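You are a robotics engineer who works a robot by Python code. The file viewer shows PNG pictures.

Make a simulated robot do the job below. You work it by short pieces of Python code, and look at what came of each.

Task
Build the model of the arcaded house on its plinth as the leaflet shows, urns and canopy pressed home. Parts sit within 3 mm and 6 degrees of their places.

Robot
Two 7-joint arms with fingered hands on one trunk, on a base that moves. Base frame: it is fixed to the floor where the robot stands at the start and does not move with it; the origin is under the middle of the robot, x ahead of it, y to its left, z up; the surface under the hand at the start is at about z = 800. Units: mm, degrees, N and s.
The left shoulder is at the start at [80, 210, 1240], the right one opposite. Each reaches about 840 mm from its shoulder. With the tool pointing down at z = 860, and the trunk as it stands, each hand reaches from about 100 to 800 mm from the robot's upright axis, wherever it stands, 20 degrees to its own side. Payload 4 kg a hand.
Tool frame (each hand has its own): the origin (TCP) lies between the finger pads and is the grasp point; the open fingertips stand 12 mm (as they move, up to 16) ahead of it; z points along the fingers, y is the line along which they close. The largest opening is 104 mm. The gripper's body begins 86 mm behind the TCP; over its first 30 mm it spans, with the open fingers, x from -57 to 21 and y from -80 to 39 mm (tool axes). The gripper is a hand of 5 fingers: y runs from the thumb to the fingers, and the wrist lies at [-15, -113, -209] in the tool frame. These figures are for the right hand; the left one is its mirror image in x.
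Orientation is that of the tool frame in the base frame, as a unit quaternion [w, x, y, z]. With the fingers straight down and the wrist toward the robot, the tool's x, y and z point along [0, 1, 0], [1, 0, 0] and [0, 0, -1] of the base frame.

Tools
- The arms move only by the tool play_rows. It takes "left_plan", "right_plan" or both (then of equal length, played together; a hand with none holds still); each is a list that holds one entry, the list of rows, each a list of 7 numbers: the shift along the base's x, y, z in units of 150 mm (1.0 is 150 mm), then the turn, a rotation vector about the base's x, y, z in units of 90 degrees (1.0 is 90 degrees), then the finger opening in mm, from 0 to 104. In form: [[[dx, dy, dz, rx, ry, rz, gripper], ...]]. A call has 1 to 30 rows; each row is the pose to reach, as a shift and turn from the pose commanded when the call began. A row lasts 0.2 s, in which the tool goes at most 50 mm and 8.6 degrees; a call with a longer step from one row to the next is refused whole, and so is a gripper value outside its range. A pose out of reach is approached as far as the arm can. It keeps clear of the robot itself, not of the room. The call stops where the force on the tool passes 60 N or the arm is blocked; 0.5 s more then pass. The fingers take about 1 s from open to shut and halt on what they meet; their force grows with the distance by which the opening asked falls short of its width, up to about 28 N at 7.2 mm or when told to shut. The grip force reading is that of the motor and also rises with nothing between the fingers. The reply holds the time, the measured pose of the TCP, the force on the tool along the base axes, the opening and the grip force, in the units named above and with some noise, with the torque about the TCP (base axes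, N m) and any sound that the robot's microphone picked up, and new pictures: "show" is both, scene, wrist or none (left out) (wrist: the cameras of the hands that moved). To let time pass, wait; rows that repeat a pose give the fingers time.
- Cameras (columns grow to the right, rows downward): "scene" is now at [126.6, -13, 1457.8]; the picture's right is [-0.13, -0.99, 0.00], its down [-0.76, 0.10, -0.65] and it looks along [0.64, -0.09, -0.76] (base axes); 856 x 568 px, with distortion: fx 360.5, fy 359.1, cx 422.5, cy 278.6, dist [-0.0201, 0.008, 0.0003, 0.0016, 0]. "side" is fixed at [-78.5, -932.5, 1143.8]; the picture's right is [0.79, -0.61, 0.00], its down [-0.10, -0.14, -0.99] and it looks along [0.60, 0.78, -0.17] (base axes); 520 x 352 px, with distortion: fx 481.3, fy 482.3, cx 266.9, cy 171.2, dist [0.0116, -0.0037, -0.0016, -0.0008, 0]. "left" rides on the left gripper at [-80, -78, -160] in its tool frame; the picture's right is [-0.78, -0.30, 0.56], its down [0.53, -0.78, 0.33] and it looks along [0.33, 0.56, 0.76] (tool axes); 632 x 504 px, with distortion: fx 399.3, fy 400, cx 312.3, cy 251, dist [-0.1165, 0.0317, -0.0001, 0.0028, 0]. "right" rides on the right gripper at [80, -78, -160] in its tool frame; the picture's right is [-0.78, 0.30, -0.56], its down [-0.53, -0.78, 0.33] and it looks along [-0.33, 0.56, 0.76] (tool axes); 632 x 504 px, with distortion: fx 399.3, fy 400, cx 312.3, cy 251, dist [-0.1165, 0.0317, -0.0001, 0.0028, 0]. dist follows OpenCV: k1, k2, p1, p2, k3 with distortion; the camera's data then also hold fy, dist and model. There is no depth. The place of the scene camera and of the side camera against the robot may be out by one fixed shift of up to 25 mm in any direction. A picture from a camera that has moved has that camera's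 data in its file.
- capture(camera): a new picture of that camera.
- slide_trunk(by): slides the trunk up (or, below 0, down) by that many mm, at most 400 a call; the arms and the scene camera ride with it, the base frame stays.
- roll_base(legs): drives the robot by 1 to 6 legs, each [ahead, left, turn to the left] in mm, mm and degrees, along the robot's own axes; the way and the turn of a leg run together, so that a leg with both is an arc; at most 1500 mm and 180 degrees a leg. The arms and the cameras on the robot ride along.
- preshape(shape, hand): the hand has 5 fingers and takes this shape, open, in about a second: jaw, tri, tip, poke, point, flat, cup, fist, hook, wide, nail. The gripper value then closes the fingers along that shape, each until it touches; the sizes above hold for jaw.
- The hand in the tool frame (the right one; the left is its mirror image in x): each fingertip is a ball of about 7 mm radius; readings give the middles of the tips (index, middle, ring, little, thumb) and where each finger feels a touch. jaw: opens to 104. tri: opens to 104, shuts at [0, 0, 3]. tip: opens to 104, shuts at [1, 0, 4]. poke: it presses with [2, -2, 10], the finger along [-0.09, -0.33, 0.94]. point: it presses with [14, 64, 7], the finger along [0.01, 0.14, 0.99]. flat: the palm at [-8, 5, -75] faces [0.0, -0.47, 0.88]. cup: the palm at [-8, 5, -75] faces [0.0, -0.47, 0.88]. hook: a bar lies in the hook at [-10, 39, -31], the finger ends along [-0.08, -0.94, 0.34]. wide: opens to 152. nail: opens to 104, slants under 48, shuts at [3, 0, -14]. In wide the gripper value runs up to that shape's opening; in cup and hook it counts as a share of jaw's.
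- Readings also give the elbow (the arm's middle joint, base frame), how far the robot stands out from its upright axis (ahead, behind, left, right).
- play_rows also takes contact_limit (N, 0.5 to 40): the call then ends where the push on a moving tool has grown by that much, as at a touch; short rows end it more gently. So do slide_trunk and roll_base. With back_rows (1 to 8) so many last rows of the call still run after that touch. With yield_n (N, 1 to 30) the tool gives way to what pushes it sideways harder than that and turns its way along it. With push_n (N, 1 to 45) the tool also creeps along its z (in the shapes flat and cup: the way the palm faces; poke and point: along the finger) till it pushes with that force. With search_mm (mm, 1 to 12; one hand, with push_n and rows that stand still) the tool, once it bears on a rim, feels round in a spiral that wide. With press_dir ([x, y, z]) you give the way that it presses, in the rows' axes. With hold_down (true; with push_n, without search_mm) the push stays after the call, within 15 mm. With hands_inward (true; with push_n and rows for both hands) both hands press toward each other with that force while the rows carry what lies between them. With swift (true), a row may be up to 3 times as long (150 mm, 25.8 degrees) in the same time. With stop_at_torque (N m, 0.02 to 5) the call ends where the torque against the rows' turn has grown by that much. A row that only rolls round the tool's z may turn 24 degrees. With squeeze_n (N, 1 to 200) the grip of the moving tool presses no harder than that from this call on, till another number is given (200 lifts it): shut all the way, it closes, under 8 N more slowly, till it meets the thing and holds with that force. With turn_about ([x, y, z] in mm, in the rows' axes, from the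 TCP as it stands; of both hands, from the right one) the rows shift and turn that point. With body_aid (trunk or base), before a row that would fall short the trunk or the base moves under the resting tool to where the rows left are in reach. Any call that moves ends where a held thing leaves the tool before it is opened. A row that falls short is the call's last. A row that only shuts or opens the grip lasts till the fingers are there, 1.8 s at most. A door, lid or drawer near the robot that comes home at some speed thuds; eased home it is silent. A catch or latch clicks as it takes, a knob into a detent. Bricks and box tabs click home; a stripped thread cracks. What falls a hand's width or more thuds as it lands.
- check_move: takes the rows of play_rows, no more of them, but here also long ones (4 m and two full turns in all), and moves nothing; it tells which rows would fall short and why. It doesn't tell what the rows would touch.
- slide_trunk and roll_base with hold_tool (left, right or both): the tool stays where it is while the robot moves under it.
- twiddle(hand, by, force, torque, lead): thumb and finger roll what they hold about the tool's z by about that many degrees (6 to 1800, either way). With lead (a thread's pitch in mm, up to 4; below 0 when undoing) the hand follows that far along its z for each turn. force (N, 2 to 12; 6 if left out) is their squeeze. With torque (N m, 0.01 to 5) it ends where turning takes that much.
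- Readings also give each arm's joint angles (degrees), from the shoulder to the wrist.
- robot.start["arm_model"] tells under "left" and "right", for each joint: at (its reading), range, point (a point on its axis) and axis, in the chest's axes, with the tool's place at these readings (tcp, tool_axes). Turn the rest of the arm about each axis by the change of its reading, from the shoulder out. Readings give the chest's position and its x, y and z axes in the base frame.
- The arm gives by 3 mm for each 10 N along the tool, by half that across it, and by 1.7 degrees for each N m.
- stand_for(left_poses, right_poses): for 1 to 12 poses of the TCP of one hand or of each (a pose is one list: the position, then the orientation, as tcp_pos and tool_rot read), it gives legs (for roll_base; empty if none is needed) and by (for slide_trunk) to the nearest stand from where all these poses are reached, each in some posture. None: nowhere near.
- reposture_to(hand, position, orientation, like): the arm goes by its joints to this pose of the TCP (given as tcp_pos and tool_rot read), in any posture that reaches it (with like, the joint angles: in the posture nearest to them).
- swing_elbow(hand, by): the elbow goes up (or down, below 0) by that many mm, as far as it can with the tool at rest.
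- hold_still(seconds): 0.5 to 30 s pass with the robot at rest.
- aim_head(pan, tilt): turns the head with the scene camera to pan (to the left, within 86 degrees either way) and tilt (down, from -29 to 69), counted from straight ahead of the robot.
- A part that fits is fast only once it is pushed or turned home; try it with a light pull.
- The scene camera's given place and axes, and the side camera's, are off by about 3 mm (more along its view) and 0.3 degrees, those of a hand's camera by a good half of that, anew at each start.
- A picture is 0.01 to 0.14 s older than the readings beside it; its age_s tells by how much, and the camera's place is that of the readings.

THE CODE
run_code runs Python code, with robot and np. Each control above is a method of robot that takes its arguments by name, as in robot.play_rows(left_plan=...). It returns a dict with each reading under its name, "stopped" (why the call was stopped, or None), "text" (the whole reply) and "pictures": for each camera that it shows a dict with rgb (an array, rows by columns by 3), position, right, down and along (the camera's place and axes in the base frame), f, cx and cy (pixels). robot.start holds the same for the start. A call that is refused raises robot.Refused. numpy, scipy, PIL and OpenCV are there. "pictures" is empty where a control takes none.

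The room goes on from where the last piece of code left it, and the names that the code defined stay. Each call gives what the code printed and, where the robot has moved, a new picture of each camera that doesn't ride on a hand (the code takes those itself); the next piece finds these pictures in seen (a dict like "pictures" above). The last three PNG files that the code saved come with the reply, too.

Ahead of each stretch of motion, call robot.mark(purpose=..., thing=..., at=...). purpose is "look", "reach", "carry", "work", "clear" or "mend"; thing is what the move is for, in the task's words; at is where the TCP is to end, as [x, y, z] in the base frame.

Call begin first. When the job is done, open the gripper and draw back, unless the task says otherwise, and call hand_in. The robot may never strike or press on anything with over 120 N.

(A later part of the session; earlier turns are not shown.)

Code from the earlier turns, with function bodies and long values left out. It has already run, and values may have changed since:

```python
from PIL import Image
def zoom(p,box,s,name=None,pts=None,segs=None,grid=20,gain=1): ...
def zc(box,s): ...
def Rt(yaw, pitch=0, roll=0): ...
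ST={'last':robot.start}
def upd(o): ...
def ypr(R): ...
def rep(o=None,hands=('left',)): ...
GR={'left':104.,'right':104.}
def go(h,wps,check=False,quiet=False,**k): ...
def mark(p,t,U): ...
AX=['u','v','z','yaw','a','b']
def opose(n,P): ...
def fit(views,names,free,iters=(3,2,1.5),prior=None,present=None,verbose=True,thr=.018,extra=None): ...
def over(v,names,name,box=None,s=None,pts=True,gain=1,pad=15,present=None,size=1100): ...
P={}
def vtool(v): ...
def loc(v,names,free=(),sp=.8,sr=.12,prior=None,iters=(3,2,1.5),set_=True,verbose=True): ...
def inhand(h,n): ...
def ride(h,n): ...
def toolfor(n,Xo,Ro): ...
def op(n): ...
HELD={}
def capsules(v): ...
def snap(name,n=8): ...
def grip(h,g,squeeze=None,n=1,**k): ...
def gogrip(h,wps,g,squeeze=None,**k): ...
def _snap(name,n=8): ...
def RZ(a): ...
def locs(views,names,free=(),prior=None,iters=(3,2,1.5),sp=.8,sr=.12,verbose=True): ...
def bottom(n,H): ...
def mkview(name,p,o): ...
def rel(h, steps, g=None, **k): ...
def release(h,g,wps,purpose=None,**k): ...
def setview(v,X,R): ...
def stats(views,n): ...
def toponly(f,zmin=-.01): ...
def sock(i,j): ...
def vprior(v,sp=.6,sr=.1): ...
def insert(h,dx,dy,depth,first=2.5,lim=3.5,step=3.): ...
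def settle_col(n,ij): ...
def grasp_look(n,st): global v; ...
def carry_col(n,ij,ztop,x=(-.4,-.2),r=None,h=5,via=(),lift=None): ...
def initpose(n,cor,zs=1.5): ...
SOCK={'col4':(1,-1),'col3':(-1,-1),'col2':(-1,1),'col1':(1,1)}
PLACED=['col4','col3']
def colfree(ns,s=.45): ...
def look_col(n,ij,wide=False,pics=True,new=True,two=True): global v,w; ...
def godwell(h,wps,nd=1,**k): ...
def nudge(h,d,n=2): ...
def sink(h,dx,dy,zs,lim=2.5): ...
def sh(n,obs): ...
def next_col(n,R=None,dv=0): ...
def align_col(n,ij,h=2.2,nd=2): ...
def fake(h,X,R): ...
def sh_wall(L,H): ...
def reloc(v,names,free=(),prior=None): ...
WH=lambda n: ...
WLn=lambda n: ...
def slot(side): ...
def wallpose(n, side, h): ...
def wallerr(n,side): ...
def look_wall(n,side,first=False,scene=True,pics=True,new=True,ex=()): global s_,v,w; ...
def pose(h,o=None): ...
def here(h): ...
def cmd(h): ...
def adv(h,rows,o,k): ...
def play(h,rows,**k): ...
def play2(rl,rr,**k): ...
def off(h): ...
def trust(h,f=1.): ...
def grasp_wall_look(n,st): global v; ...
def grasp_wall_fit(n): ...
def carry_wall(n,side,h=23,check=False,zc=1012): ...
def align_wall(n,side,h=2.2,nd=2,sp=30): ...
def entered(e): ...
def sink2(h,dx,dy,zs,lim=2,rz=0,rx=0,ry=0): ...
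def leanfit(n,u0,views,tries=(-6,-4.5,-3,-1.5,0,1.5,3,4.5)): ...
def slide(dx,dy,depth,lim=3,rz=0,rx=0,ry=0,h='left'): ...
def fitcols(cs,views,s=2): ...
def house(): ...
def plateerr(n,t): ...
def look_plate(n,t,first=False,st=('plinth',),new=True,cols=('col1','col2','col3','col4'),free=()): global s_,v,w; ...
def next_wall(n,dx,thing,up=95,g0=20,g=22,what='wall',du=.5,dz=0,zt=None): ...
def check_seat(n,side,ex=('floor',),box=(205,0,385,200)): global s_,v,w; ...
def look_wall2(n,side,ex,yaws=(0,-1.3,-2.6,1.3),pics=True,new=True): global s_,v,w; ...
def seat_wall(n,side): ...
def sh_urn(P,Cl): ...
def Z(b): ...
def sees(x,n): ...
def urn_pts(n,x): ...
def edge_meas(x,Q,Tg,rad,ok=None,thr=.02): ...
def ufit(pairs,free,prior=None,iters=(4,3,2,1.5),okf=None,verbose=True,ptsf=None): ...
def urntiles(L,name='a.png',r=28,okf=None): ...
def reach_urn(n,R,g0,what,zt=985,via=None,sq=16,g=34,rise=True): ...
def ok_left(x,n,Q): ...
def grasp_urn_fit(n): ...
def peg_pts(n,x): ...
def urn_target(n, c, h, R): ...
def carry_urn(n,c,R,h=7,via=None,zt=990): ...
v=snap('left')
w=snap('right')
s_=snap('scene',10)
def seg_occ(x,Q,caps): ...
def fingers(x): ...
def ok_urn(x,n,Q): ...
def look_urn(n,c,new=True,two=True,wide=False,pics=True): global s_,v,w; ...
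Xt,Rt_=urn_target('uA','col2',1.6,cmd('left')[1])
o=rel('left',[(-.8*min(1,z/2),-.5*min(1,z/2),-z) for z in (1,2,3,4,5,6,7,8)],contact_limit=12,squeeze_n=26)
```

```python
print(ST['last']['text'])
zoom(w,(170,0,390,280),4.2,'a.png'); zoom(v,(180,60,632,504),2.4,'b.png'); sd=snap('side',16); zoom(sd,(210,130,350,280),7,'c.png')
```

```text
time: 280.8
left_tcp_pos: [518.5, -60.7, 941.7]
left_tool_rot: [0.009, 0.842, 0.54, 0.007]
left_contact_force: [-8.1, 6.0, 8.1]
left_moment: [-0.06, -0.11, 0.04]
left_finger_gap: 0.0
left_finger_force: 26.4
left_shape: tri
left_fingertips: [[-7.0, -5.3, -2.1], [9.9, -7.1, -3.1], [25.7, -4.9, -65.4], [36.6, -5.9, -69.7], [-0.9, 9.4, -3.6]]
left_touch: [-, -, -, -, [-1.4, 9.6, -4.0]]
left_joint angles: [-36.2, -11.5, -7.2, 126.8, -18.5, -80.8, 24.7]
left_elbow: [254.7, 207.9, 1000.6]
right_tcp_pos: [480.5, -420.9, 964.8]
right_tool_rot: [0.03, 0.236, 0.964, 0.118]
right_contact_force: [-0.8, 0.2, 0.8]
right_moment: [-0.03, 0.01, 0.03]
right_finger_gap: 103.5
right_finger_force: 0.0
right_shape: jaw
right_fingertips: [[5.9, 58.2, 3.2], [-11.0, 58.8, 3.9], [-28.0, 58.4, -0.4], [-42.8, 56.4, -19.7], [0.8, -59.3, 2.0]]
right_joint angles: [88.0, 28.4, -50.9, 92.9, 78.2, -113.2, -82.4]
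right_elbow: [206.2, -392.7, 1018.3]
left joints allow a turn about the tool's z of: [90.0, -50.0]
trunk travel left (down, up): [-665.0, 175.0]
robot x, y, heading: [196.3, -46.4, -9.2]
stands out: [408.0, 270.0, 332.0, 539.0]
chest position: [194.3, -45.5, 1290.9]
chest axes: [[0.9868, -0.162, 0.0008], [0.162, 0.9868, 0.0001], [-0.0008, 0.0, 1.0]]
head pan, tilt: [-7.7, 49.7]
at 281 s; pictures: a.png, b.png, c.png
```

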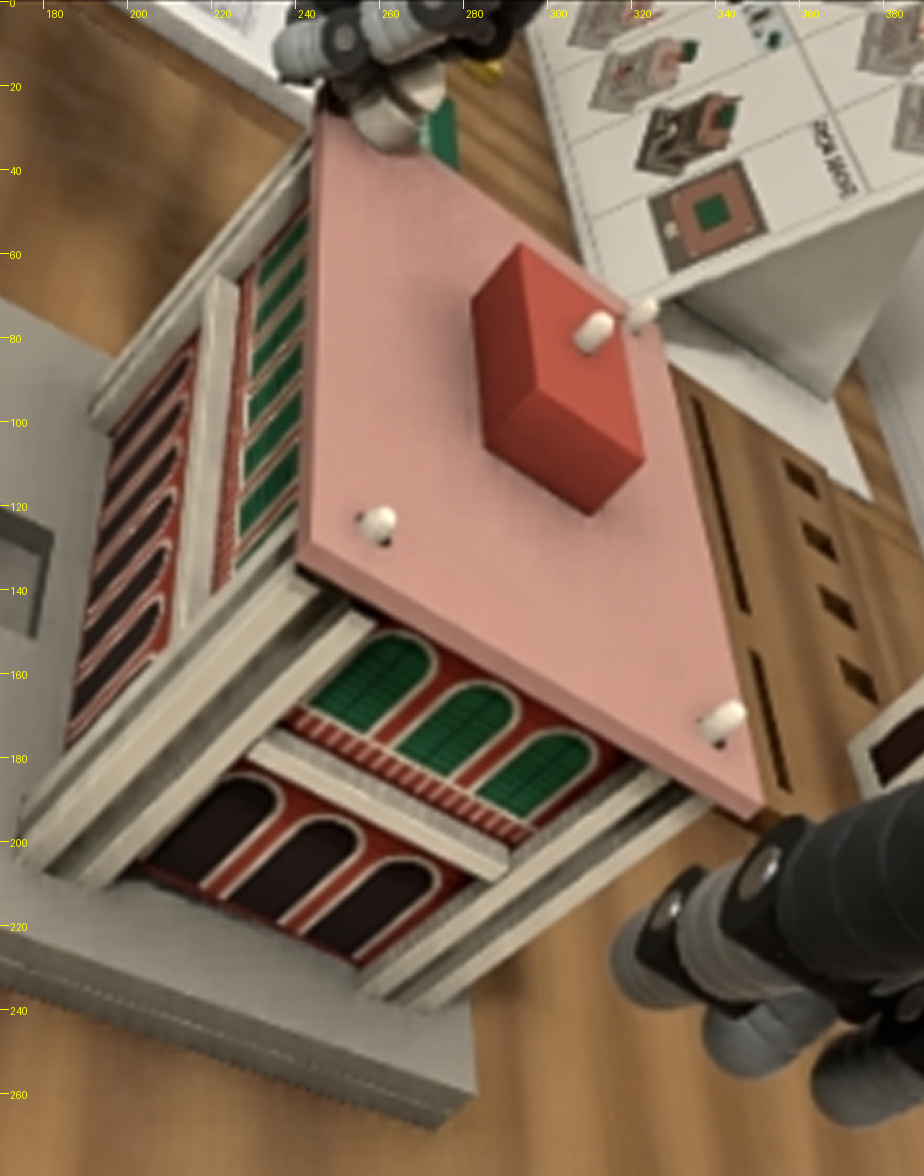

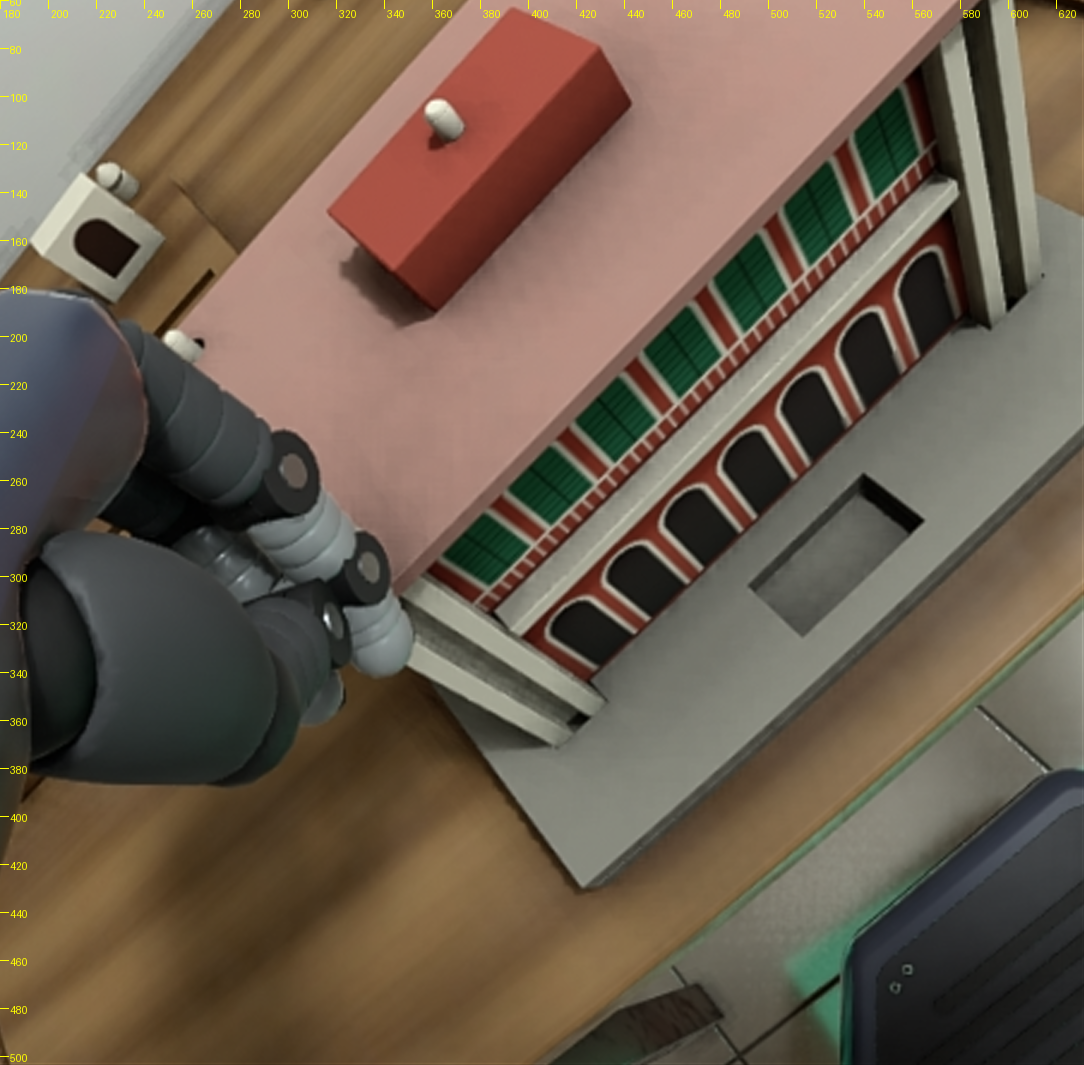

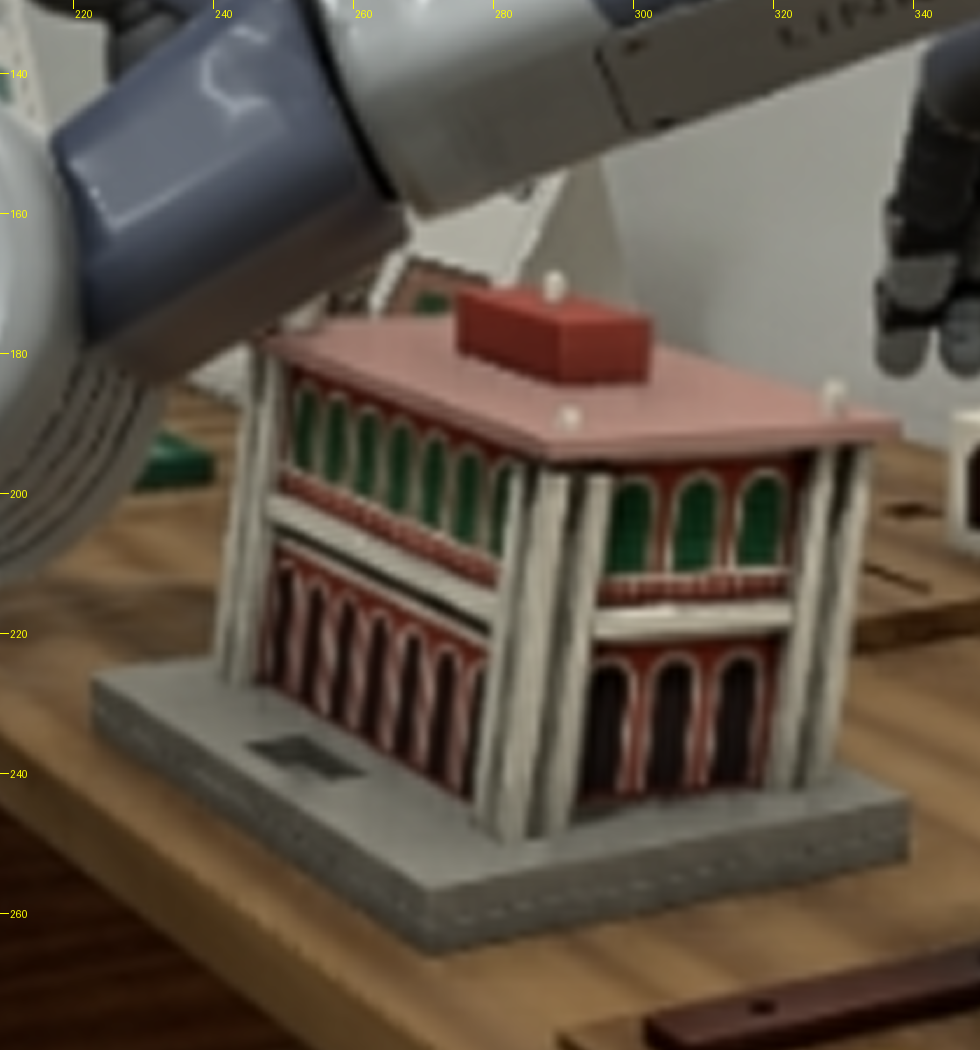

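```python
roof0=op('roof').copy(); COL0={c:op(c).copy() for c in PLACED}
locs([v,w,s_],['plinth','rack','porch'],iters=(4,3,2,1.5),sp=1.,sr=.12)
za=zc((170,0),4.2); zb=zc((180,60),2.4)
initpose('roof',[(w,(-59,-99.2,0),za(311,540)),(w,(59,-99.2,0),za(765,803)),(w,(-16,-32,19.65),za(535,392)),(w,(16,-32,19.65),za(644,460)),(w,(16,32,19.65),za(521,243)),(v,(16,32,19.65),zb(328,211)),(v,(-16,32,19.65),zb(407,278)),(v,(16,-32,19.65),zb(513,7)),(v,(-16,-32,19.65),zb(598,46))],zs=10)
fit([v,w,s_],['roof'],['roof'],iters=(3,2,1.5),present=['roof','plinth']); print(op('roof')-roof0)
X,R=opose('roof',P); print('corner shift',X+R@[-45,85,0]-(roof0[:3]+[-45.4,84.8,0]))
p0_=op('plinth').copy(); Pb=dict(P); fit([v,w,s_],['plinth'],['plinth'],iters=(3,2,1.5),prior={'plinth.z':(None,.05),'plinth.a':(0,.02),'plinth.b':(0,.02)},present=['roof','plinth']); print(op('plinth')-p0_); P.update(Pb)
off('left')
```

```text
| n [276, 249, 194] mad [0.18, 0.1, 0.31]
   left tcp [521.06  27.7  940.76] shift [ 0.05 -0.27 -0.03] vs raw [-0.44  0.6  -0.2 ] ypr [-14.94   1.28   0.32]
   right tcp [ 544.09 -334.04  965.38] shift [-0.7   0.41  0.15] vs raw [-0.23 -0.11 -0.38] ypr [72.06 13.94 -0.17]
init [576.99 -62.43 934.85   5.58   4.89   2.45] 18.02681700260814
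n 574 mad 0.48 roof.u 578.95(0.13); roof.v -62.84(0.07); roof.z 934.30(0.10); roof.yaw 4.19(0.11); roof.a 3.34(0.11); roof.b 1.40(0.08)
[ 8.69 -3.65  7.15  3.94  3.21  1.45]
corner shift [ 3.2  -6.97 11.85]
n 612 mad 0.16 plinth.u 571.24(0.04); plinth.v -59.83(0.07); plinth.z 819.24(0.05); plinth.yaw 0.10(0.04); plinth.a 0.00(0.02); plinth.b 0.00(0.02)
[ 0.01  0.13 -0.01  0.13  0.    0.  ]
actual-cmd [-2.9   1.01  5.91] [ 0.17 -0.2   0.01]
at 281 s; pictures: none, as the robot has not moved
```

```python
for k,a in zip(AX,roof0): P['roof.'+k]=float(a)
initpose('roof',[(w,(-59,-99.2,0),za(311,540)),(w,(59,-99.2,0),za(765,803)),(w,(-16,-32,19.65),za(535,392)),(w,(16,-32,19.65),za(644,460)),(w,(-16,32,19.65),za(521,243)),(v,(16,32,19.65),zb(328,211)),(v,(-16,32,19.65),zb(407,278)),(v,(16,-32,19.65),zb(513,7)),(v,(-16,-32,19.65),zb(598,46))],zs=10)
fit([v,w,s_],['roof'],['roof'],iters=(3,2,1.5),present=['roof','plinth']); print(op('roof')-roof0)
X,R=opose('roof',P); print('corner shift',X+R@[-45,85,0]-(roof0[:3]+[-45.4,84.8,0]))
over(w,['roof','plinth'],'a.png',box=(170,0,390,280),s=3.6,present=['roof','plinth'])
```

```text
init [584.41 -64.32 930.17   0.15   2.69  -1.17] 3.9391082067609204
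n 837 mad 0.17 roof.u 584.71(0.07); roof.v -63.47(0.05); roof.z 931.12(0.06); roof.yaw -0.03(0.06); roof.a 3.10(0.06); roof.b -0.08(0.05)
[14.45 -4.27  3.97 -0.27  2.97 -0.03]
corner shift [14.95 -4.05  6.28]
at 281 s; pictures: a.png
```

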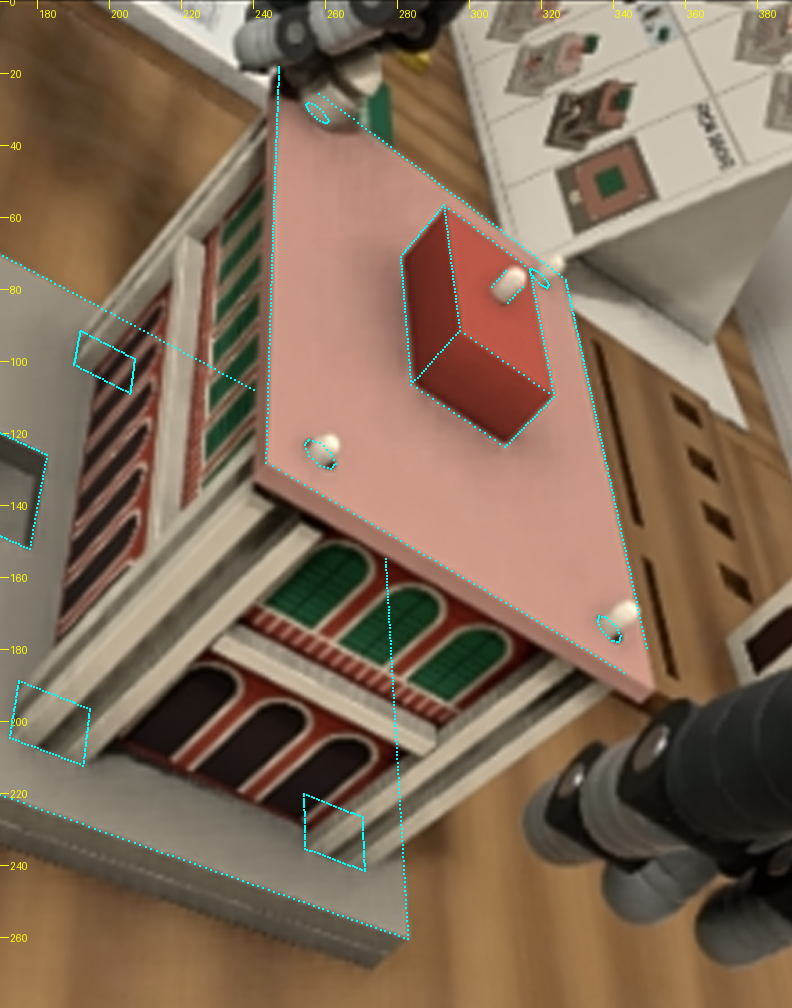

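```python
d_=np.array([-.96,.27]); X0,_=cmd('left')
mark('mend','house',X0+[d_[0]*20,d_[1]*20,1.5])
o=rel('left',[(d_[0]*s,d_[1]*s,min(1.5,s*.3)) for s in np.arange(1.5,19.6,1.5)])
v=snap('left'); w=snap('right'); s_=snap('scene',10); locs([v,w,s_],['plinth','rack','porch'],iters=(4,3,2,1.5),sp=1.,sr=.12)
def roof_try(x0s,views):
    best=None
    for x0 in x0s:
        for k,a in zip(AX,x0): P['roof.'+k]=float(a)
        fit(views,['roof'],['roof'],iters=(5,4,3,2,1.5),present=['roof','plinth'],verbose=False)
        sc=sum(np.exp(-(m[4]/.45)**2)*m[3] for x in views for m in x['ms'] if m[0]=='roof')
        if best is None or sc>best[0]: best=(sc,op('roof').copy())
    for k,a in zip(AX,best[1]): P['roof.'+k]=float(a)
    print('roof',round(best[0]),op('roof')-roof0)
r1=op('roof').copy(); roof_try([roof0+(r1-roof0)*f_ for f_ in (0,.2,.4,.7,1)],[v,w,s_])
I1=over(w,['roof','plinth']+PLACED,None,box=(160,0,380,280),s=3.6,present=['roof','plinth']+PLACED); I2=zoom(v,(180,60,632,504),2.27)
I=Image.new('RGB',(I1.width+I2.width,I1.height)); I.paste(I1,(0,0)); I.paste(I2,(I1.width,0)); I.save('a.png')
```

```text
left t 282.2 uvz [517.9  28.7 940. ] ypr [-14.8   1.4   0.2] F [-3.3  1.7  3.7] M [0.0, -0.08, 0.03] gap 0.0 gf 25.7 stop stopped in row 5 (left hand): the held thing left the tool; the commanded pose is now the measured one
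    left joints allow a turn about the tool's z of: [90.0, -50.0] / stopped in row 5 (left hand): the held thing left the tool; the commanded pose is now the measured one
 | n [277, 232, 194] mad [0.17, 0.09, 0.34]
   left tcp [518.21  28.5  940.37] shift [-0.56  0.04  0.12] vs raw [-0.56  0.04  0.12] ypr [-14.83   1.38   0.27]
   right tcp [ 544.94 -334.65  965.37] shift [ 0.85 -0.62 -0.01] vs raw [-1.14  0.33  0.94] ypr [72.01 13.91 -0.12]
roof 601 [13.95 -4.02  3.9  -0.27  2.94 -0.02]
at 282 s; pictures: scene, side, a.png
```

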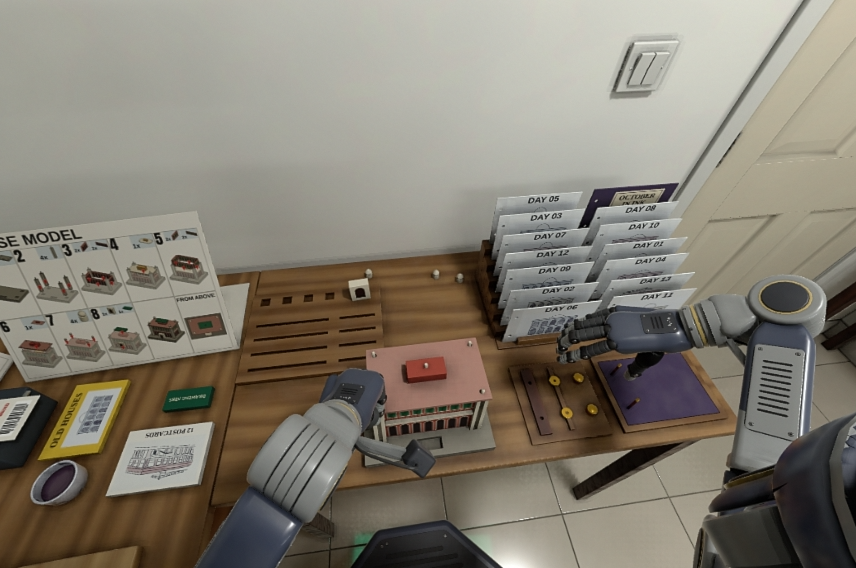

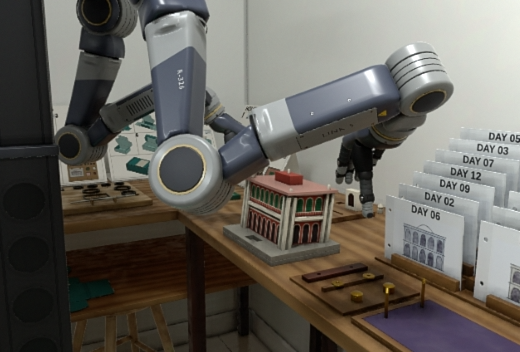

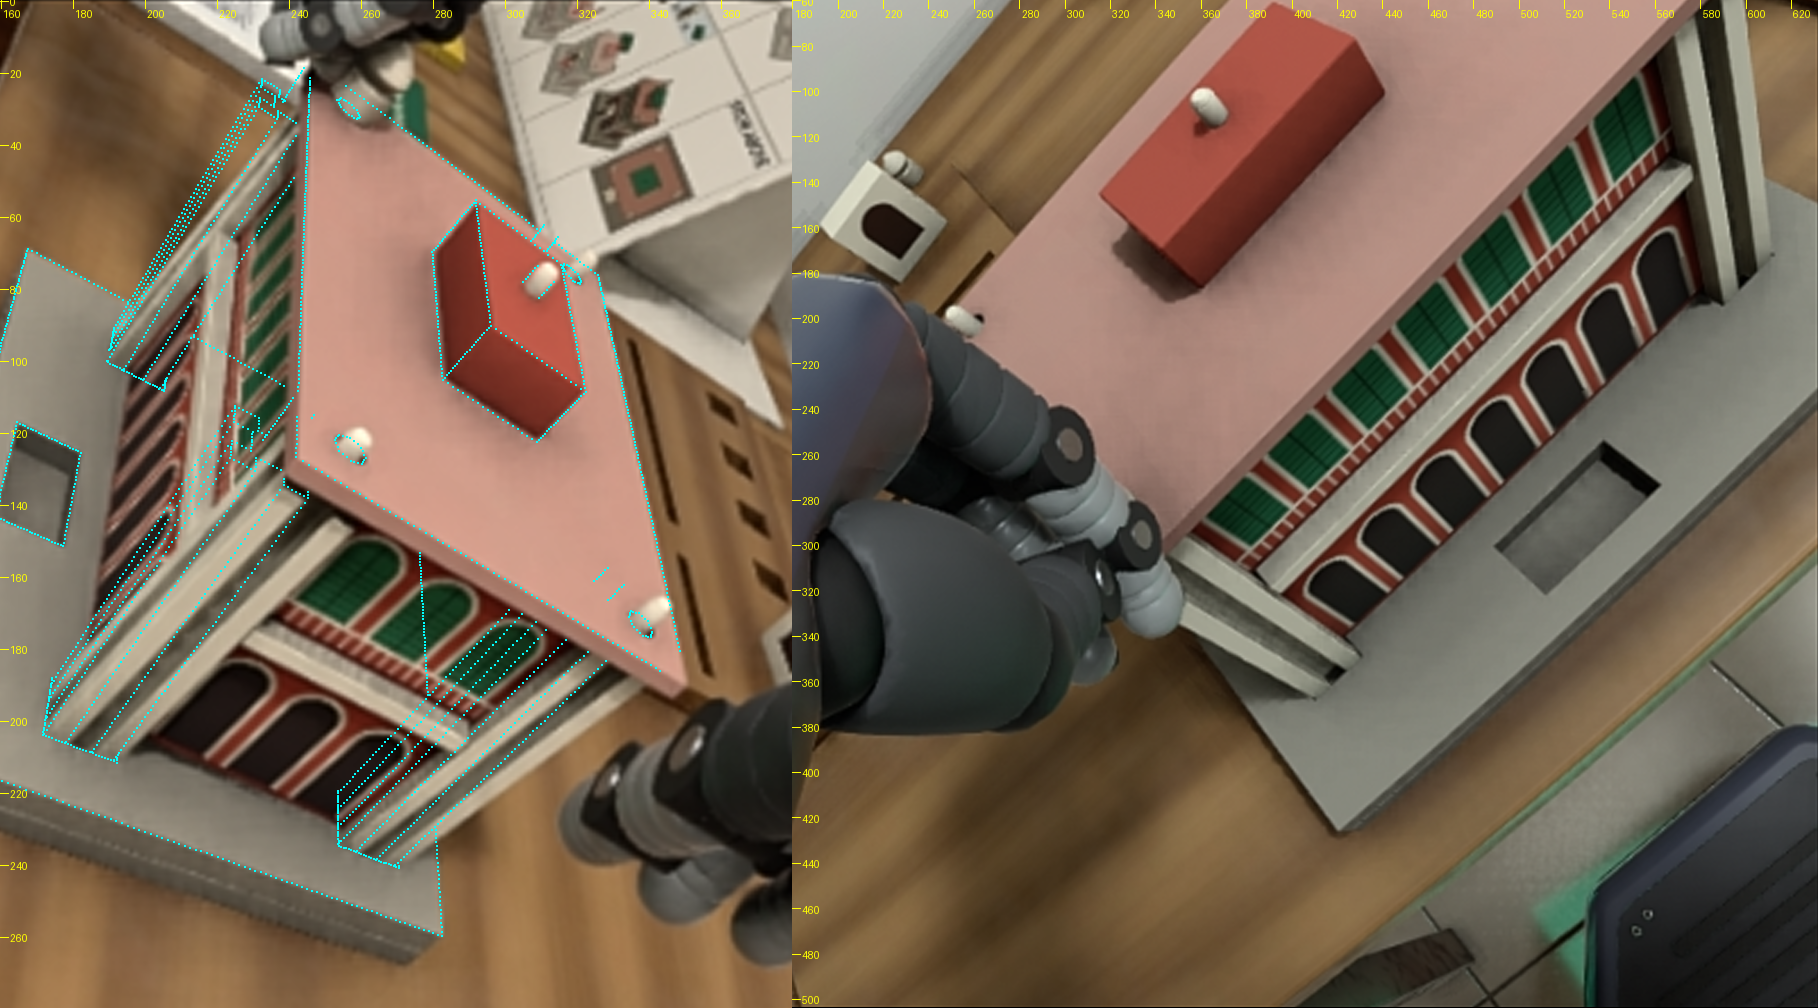

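```python
o=rel('left',[(d_[0]*s,d_[1]*s,-min(3.5,s*.3)) for s in np.arange(1.5,18.1,1.5)]); print(o['left_fingertips'])
def house_look(box=(160,0,380,280)):
    global v,w,s_
    v=snap('left'); w=snap('right'); s_=snap('scene',10); locs([v,w,s_],['plinth','rack','porch'],iters=(4,3,2,1.5),sp=1.,sr=.12,verbose=False)
    roof_try([op('roof').copy()]+[roof0+(r1-roof0)*f_ for f_ in (0,.2,.4,.7,1)],[v,w,s_])
    I1=over(w,['roof','plinth']+PLACED,None,box=box,s=3.6,present=['roof','plinth']+PLACED); I2=zoom(v,(180,60,632,504),2.27)
    I=Image.new('RGB',(I1.width+I2.width,I1.height)); I.paste(I1,(0,0)); I.paste(I2,(I1.width,0)); I.save('a.png')
house_look()
```

```text
left t 284.9 uvz [503.3  33.4 936.4] ypr [-15.    1.3   0.3] F [-0.1  0.3 -0.1] M [0.0, 0.03, -0.02] gap 0.0 gf 25.9 stop None
    left joints allow a turn about the tool's z of: [90.0, -50.0]
[[-5.9, -5.0, -1.1], [10.4, -8.0, -3.6], [24.4, -3.9, -66.3], [37.5, -5.4, -71.3], [-0.3, 12.5, -4.6]]
roof 611 [ 2.33 -2.31  0.66 -0.85 -0.01  0.07]
at 285 s; pictures: scene, side, a.png
```

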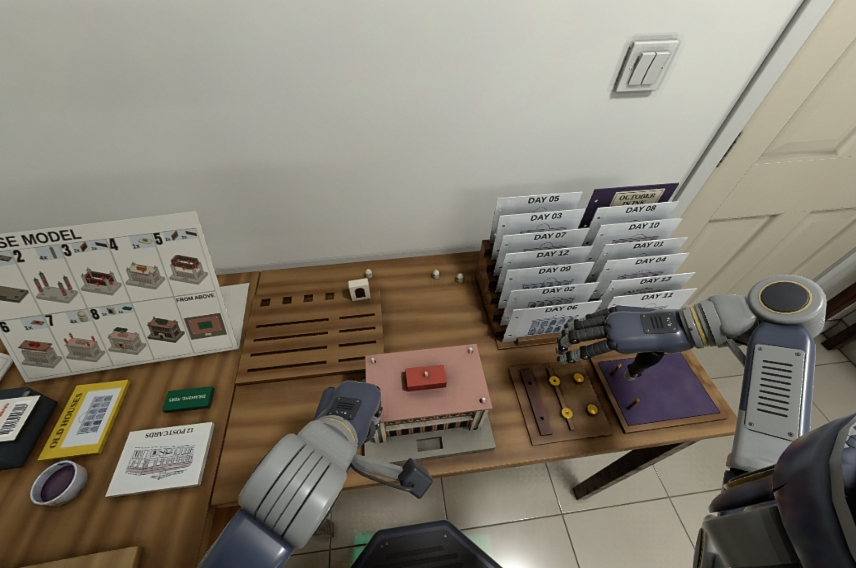

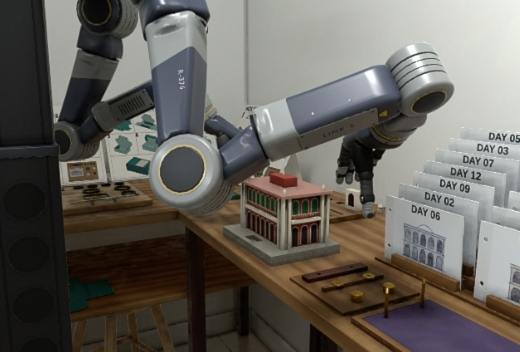

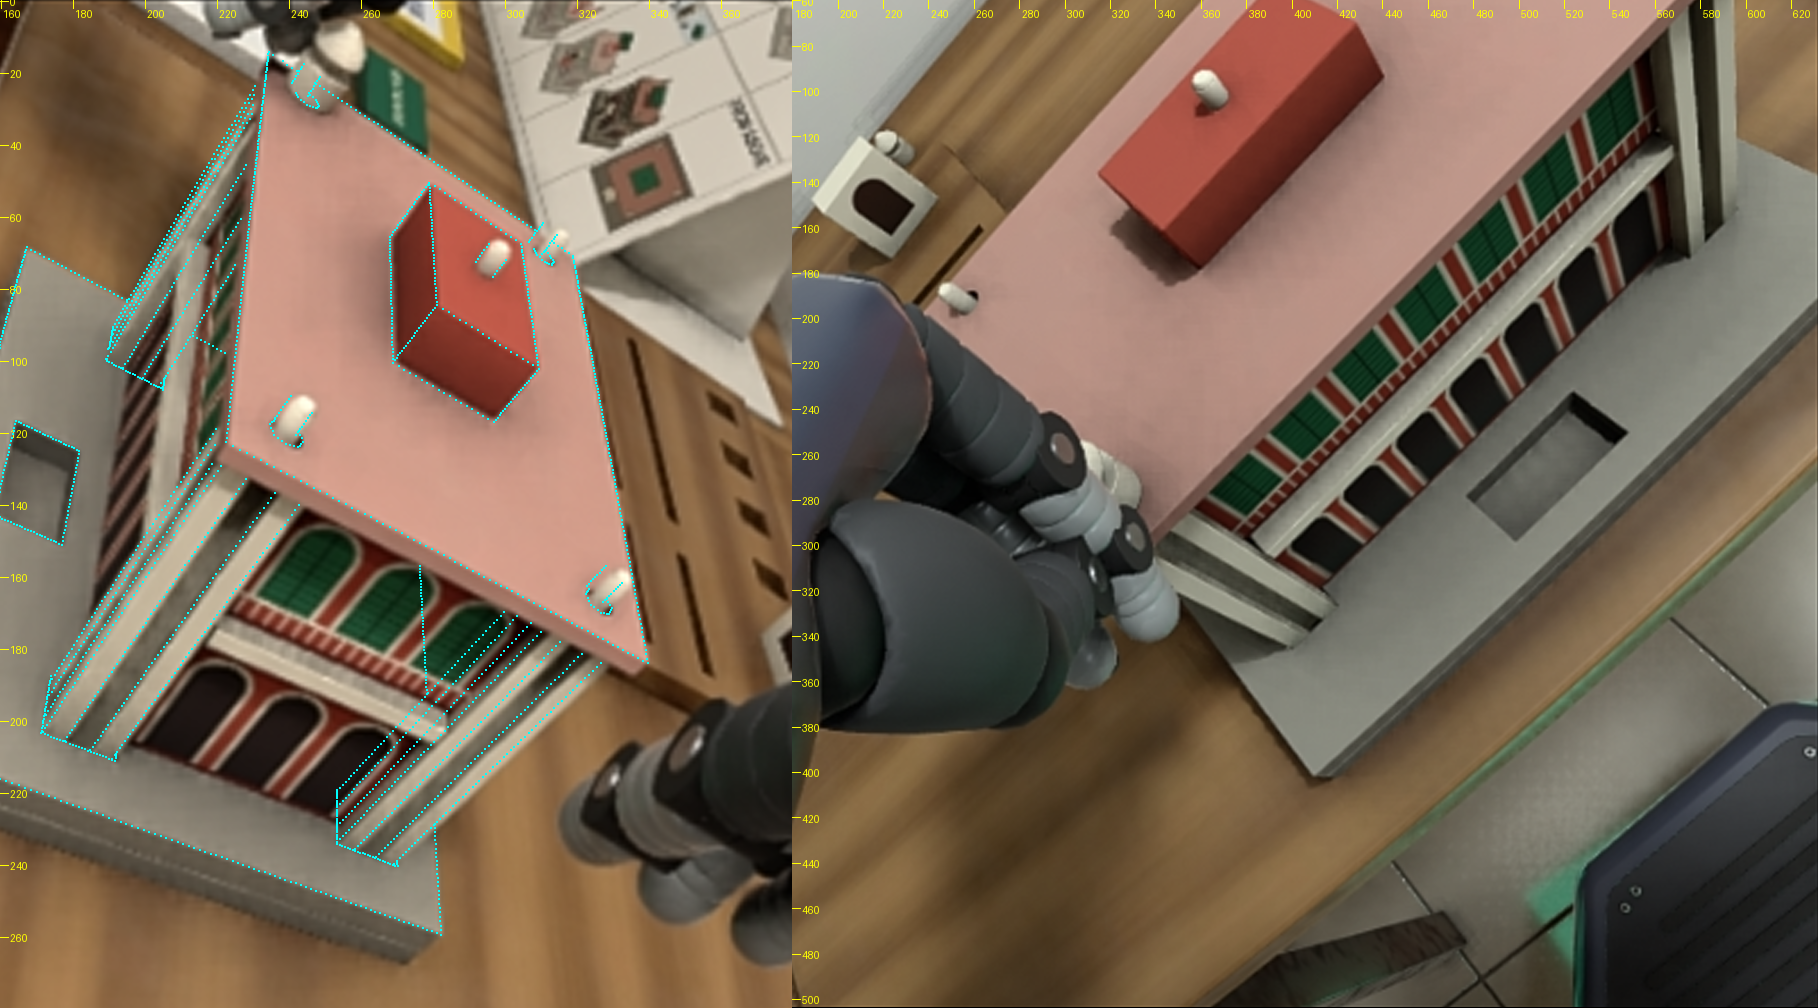

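```python
X0,R0=cmd('left')
Xh=np.array([521,25,992.]); mark('mend','urn',Xh)
o=go('left',[(X0+[-6.5,1.8,0],R0,0,20,1.5),(X0+[-8,2.2,32],R0,0,70,8),(Xh,Rt(-15),0,80)])
o=upd(robot.preshape(shape='tip',hand='left')); GR['left']=104; rep(o); print(o['left_fingertips'])
house_look()
zoom(w,(225,0,275,40),16,'b.png')
```

```text
left t 287.5 uvz [524.   25.1 988.5] ypr [-14.8  -0.2  -0. ] F [ 0.1 -0.5  0.1] M [-0.04, -0.01, 0.0] gap 0.0 gf 25.9 stop None
    left joints allow a turn about the tool's z of: [80.0, -30.0]
left t 288.4 uvz [524.   25.3 988.3] ypr [-14.8  -0.2  -0. ] F [ 0.2 -0.2 -0.3] M [0.02, -0.01, -0.04] gap 95.4 gf 0.0 stop None
[[-0.6, 52.6, 4.5], [9.3, -6.0, -45.8], [24.9, -7.1, -60.4], [36.5, -8.2, -62.5], [1.0, -55.3, 2.4]]
roof 631 [ 2.25 -2.11  0.58 -0.64  0.13  0.08]
at 293 s; pictures: scene, side, a.png, b.png
```

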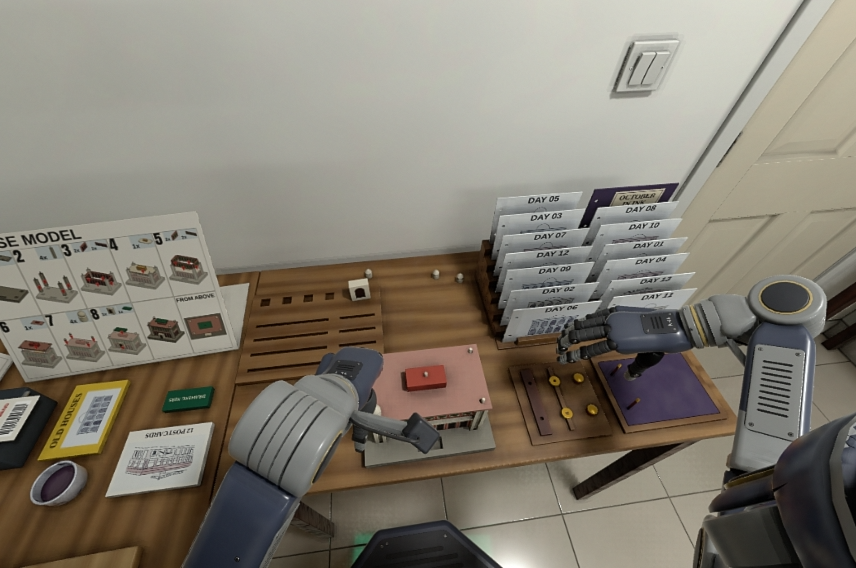

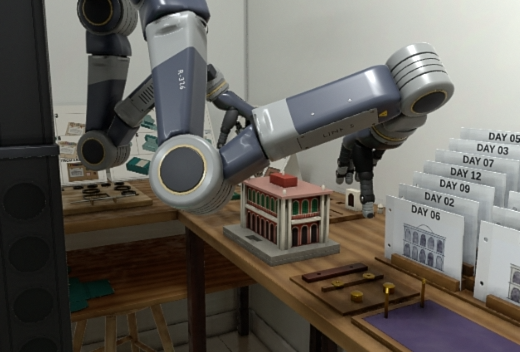

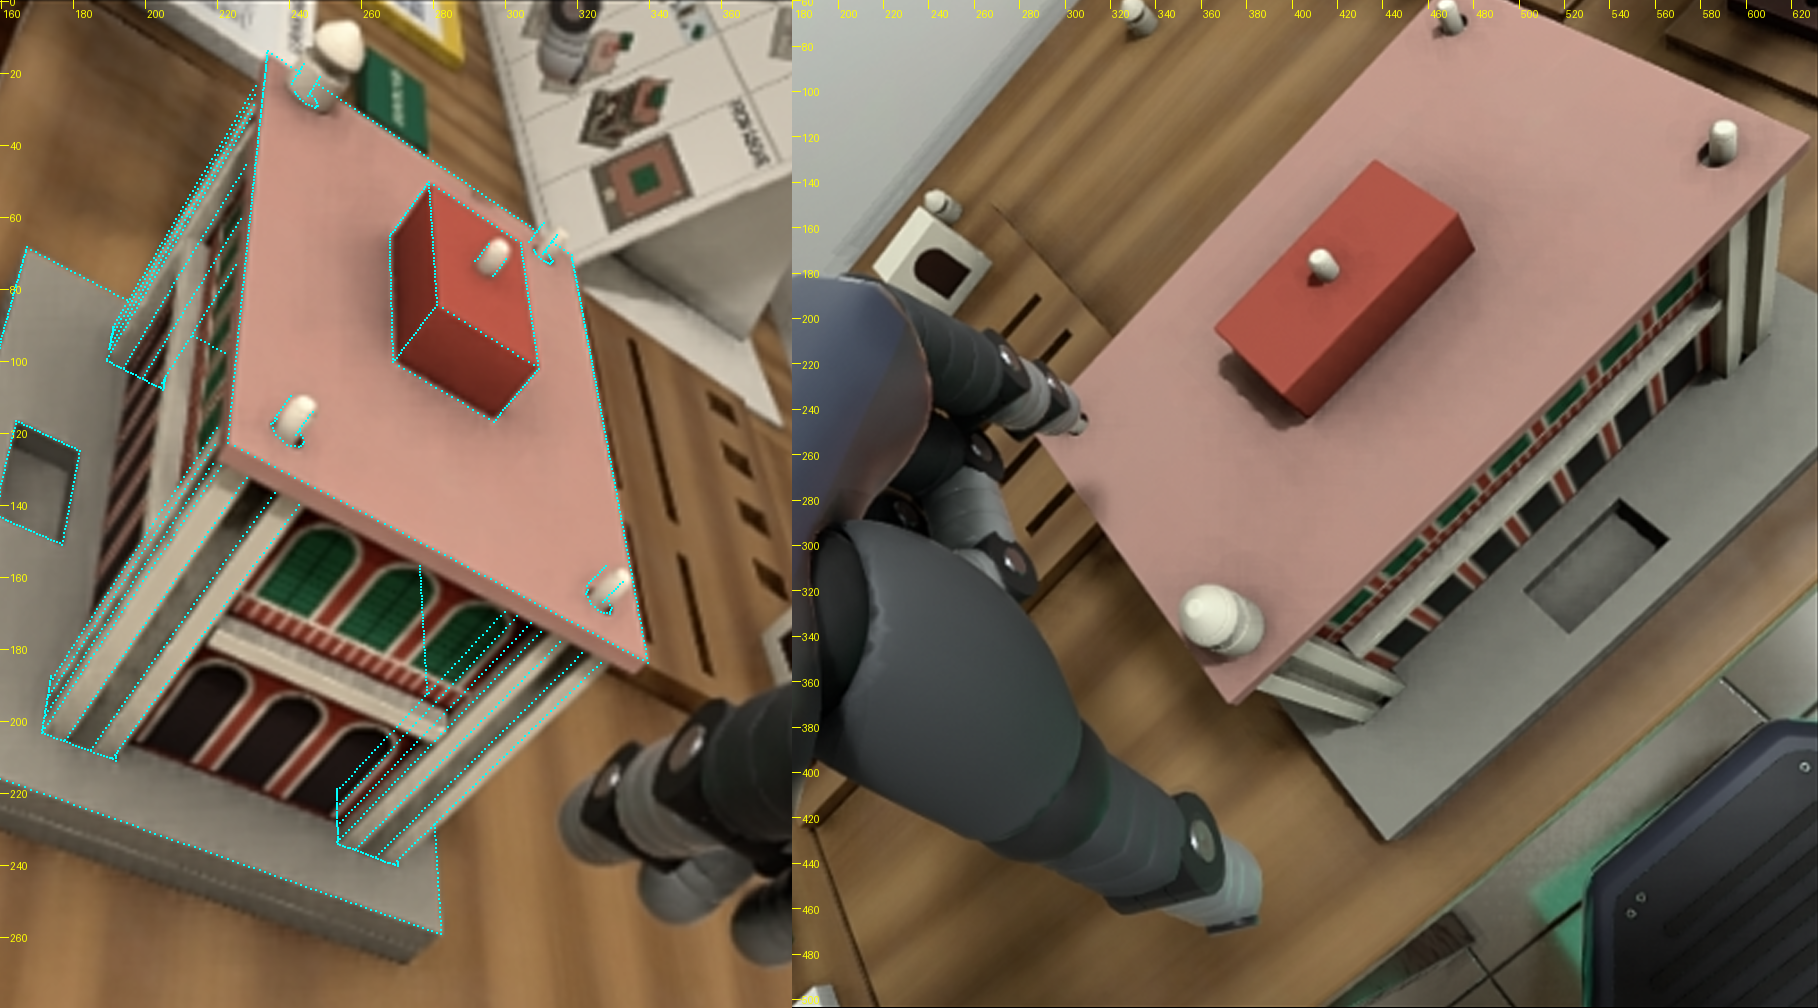

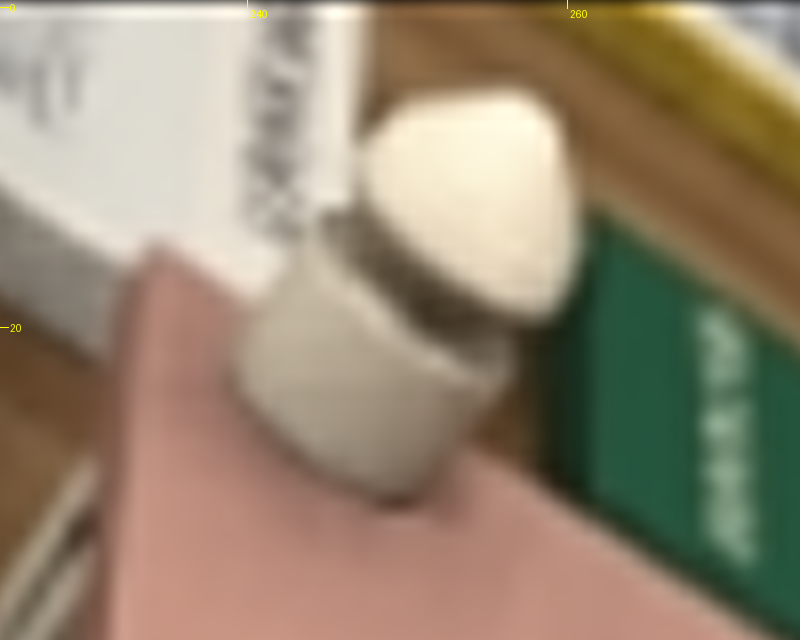

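```python
HELD.pop('uA',None)
P.update({'uA.u':529.,'uA.v':23.5,'uA.z':928.5,'uA.a':1.,'uA.b':1.})
ks=['uA'+k for k in ('.u','.v','.z','.a','.b')]
ufit([(v,'uA'),(w,'uA')],ks+['uh_z3','uh_r3','uh_z1','uh_r1','uh_z2','uh_r2'],prior={**{k:(None,s) for k,s in zip(ks,(3,3,2,4,4))},**{k:(None,.3) for k in ['uh_z3','uh_r3','uh_z1','uh_r1','uh_z2','uh_r2']}},iters=(4,3,2,1.5))
X,R=opose('roof',P); print('roof',op('roof'),'gap',(R.T@(op('uA')[:3]-X)))
urntiles([(v,'uA'),(w,'uA')],'b.png',r=24)
for c in PLACED:
    S=sock(*SOCK[c]); best=None
    for du,dv in ((0,0),(2,-1.5),(3.5,-2.5),(2,0),(0,-2)):
        P.update({c+'.u':S[0]+du,c+'.v':S[1]+dv,c+'.z':921.5,c+'.a':np.degrees(du/110),c+'.b':-np.degrees(dv/110),c+'.yaw':0.})
        try: fit([v,w,s_],[c],[c],iters=(3,2,1.5),verbose=False,prior={c+'.u':(None,1.5),c+'.v':(None,1.5),c+'.z':(921.6,.3),c+'.a':(None,1),c+'.b':(None,1),c+'.yaw':(0,1.5)})
        except Exception as ex: continue
        sc=sum(np.exp(-(m[4]/.45)**2)*m[3] for x in (v,w,s_) for m in x['ms'] if m[0]==c)
        if best is None or sc>best[0]: best=(sc,op(c).copy())
    for k,a in zip(AX,best[1]): P[c+'.'+k]=float(a)
    print(c,round(best[0]),'top-socket',op(c)[:2]-S[:2],op(c)[2:])
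ufit([(x,c) for c in ('col1','col3','col4') for x in (w,v) if not (c=='col1' and x is v)],[c+k for c in ('col1','col3','col4') for k in ('.u','.v','.z')],prior={c+k:(None,1.) for c in ('col1','col3','col4') for k in ('.u','.v','.z')},iters=(3,2,1.5),ptsf=peg_pts)
for c in PLACED: print(c,op(c)[:2]-sock(*SOCK[c])[:2],op(c)[2:])
zoom(w,(160,80,350,270),5.2,'a.png')
```

```text
uA.u 527.57(0.17); uA.v 22.36(0.15); uA.z 929.80(0.19); uA.a 0.92(0.69); uA.b -0.28(0.78); uh_z3 24.12(0.22); uh_r3 2.50(0.26); uh_z1 16.96(0.28); uh_r1 7.58(0.09); uh_z2 18.95(0.26); uh_r2 7.01(0.17) | [('v240', 66, 0.28), ('v241', 66, 0.21)]
roof [572.51 -61.3  927.74  -0.39   0.26   0.03] gap [-45.53  83.35   1.81]
col4 179 top-socket [ 0.63 -1.47] [921.6   -0.47   0.55   0.38]
col3 377 top-socket [-0.28 -2.16] [921.6    0.02  -0.1    0.97]
col2 153 top-socket [ 0.27 -2.13] [921.6    1.4    0.59   1.26]
col1 3 top-socket [ 0.67 -2.28] [921.6    0.     0.07   1.07]
col1.u 617.98(0.44); col1.v 22.37(0.89); col1.z 922.03(0.44); col3.u 526.01(0.09); col3.v -147.02(0.11); col3.z 921.93(0.17); col4.u 616.77(0.14); col4.v -146.32(0.11); col4.z 921.59(0.21) | [('v241', 23, 0.53), ('v241', 23, 0.23), ('v240', 23, 0.07), ('v241', 23, 0.28), ('v240', 22, 0.13)]
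col4 [ 0.64 -1.45] [921.59  -0.47   0.55   0.38]
col3 [-0.21 -2.19] [921.93   0.02  -0.1    0.97]
col2 [ 0.27 -2.13] [921.6    1.4    0.59   1.26]
col1 [ 1.76 -2.53] [922.03   0.     0.07   1.07]
at 293 s; pictures: b.png, a.png
```

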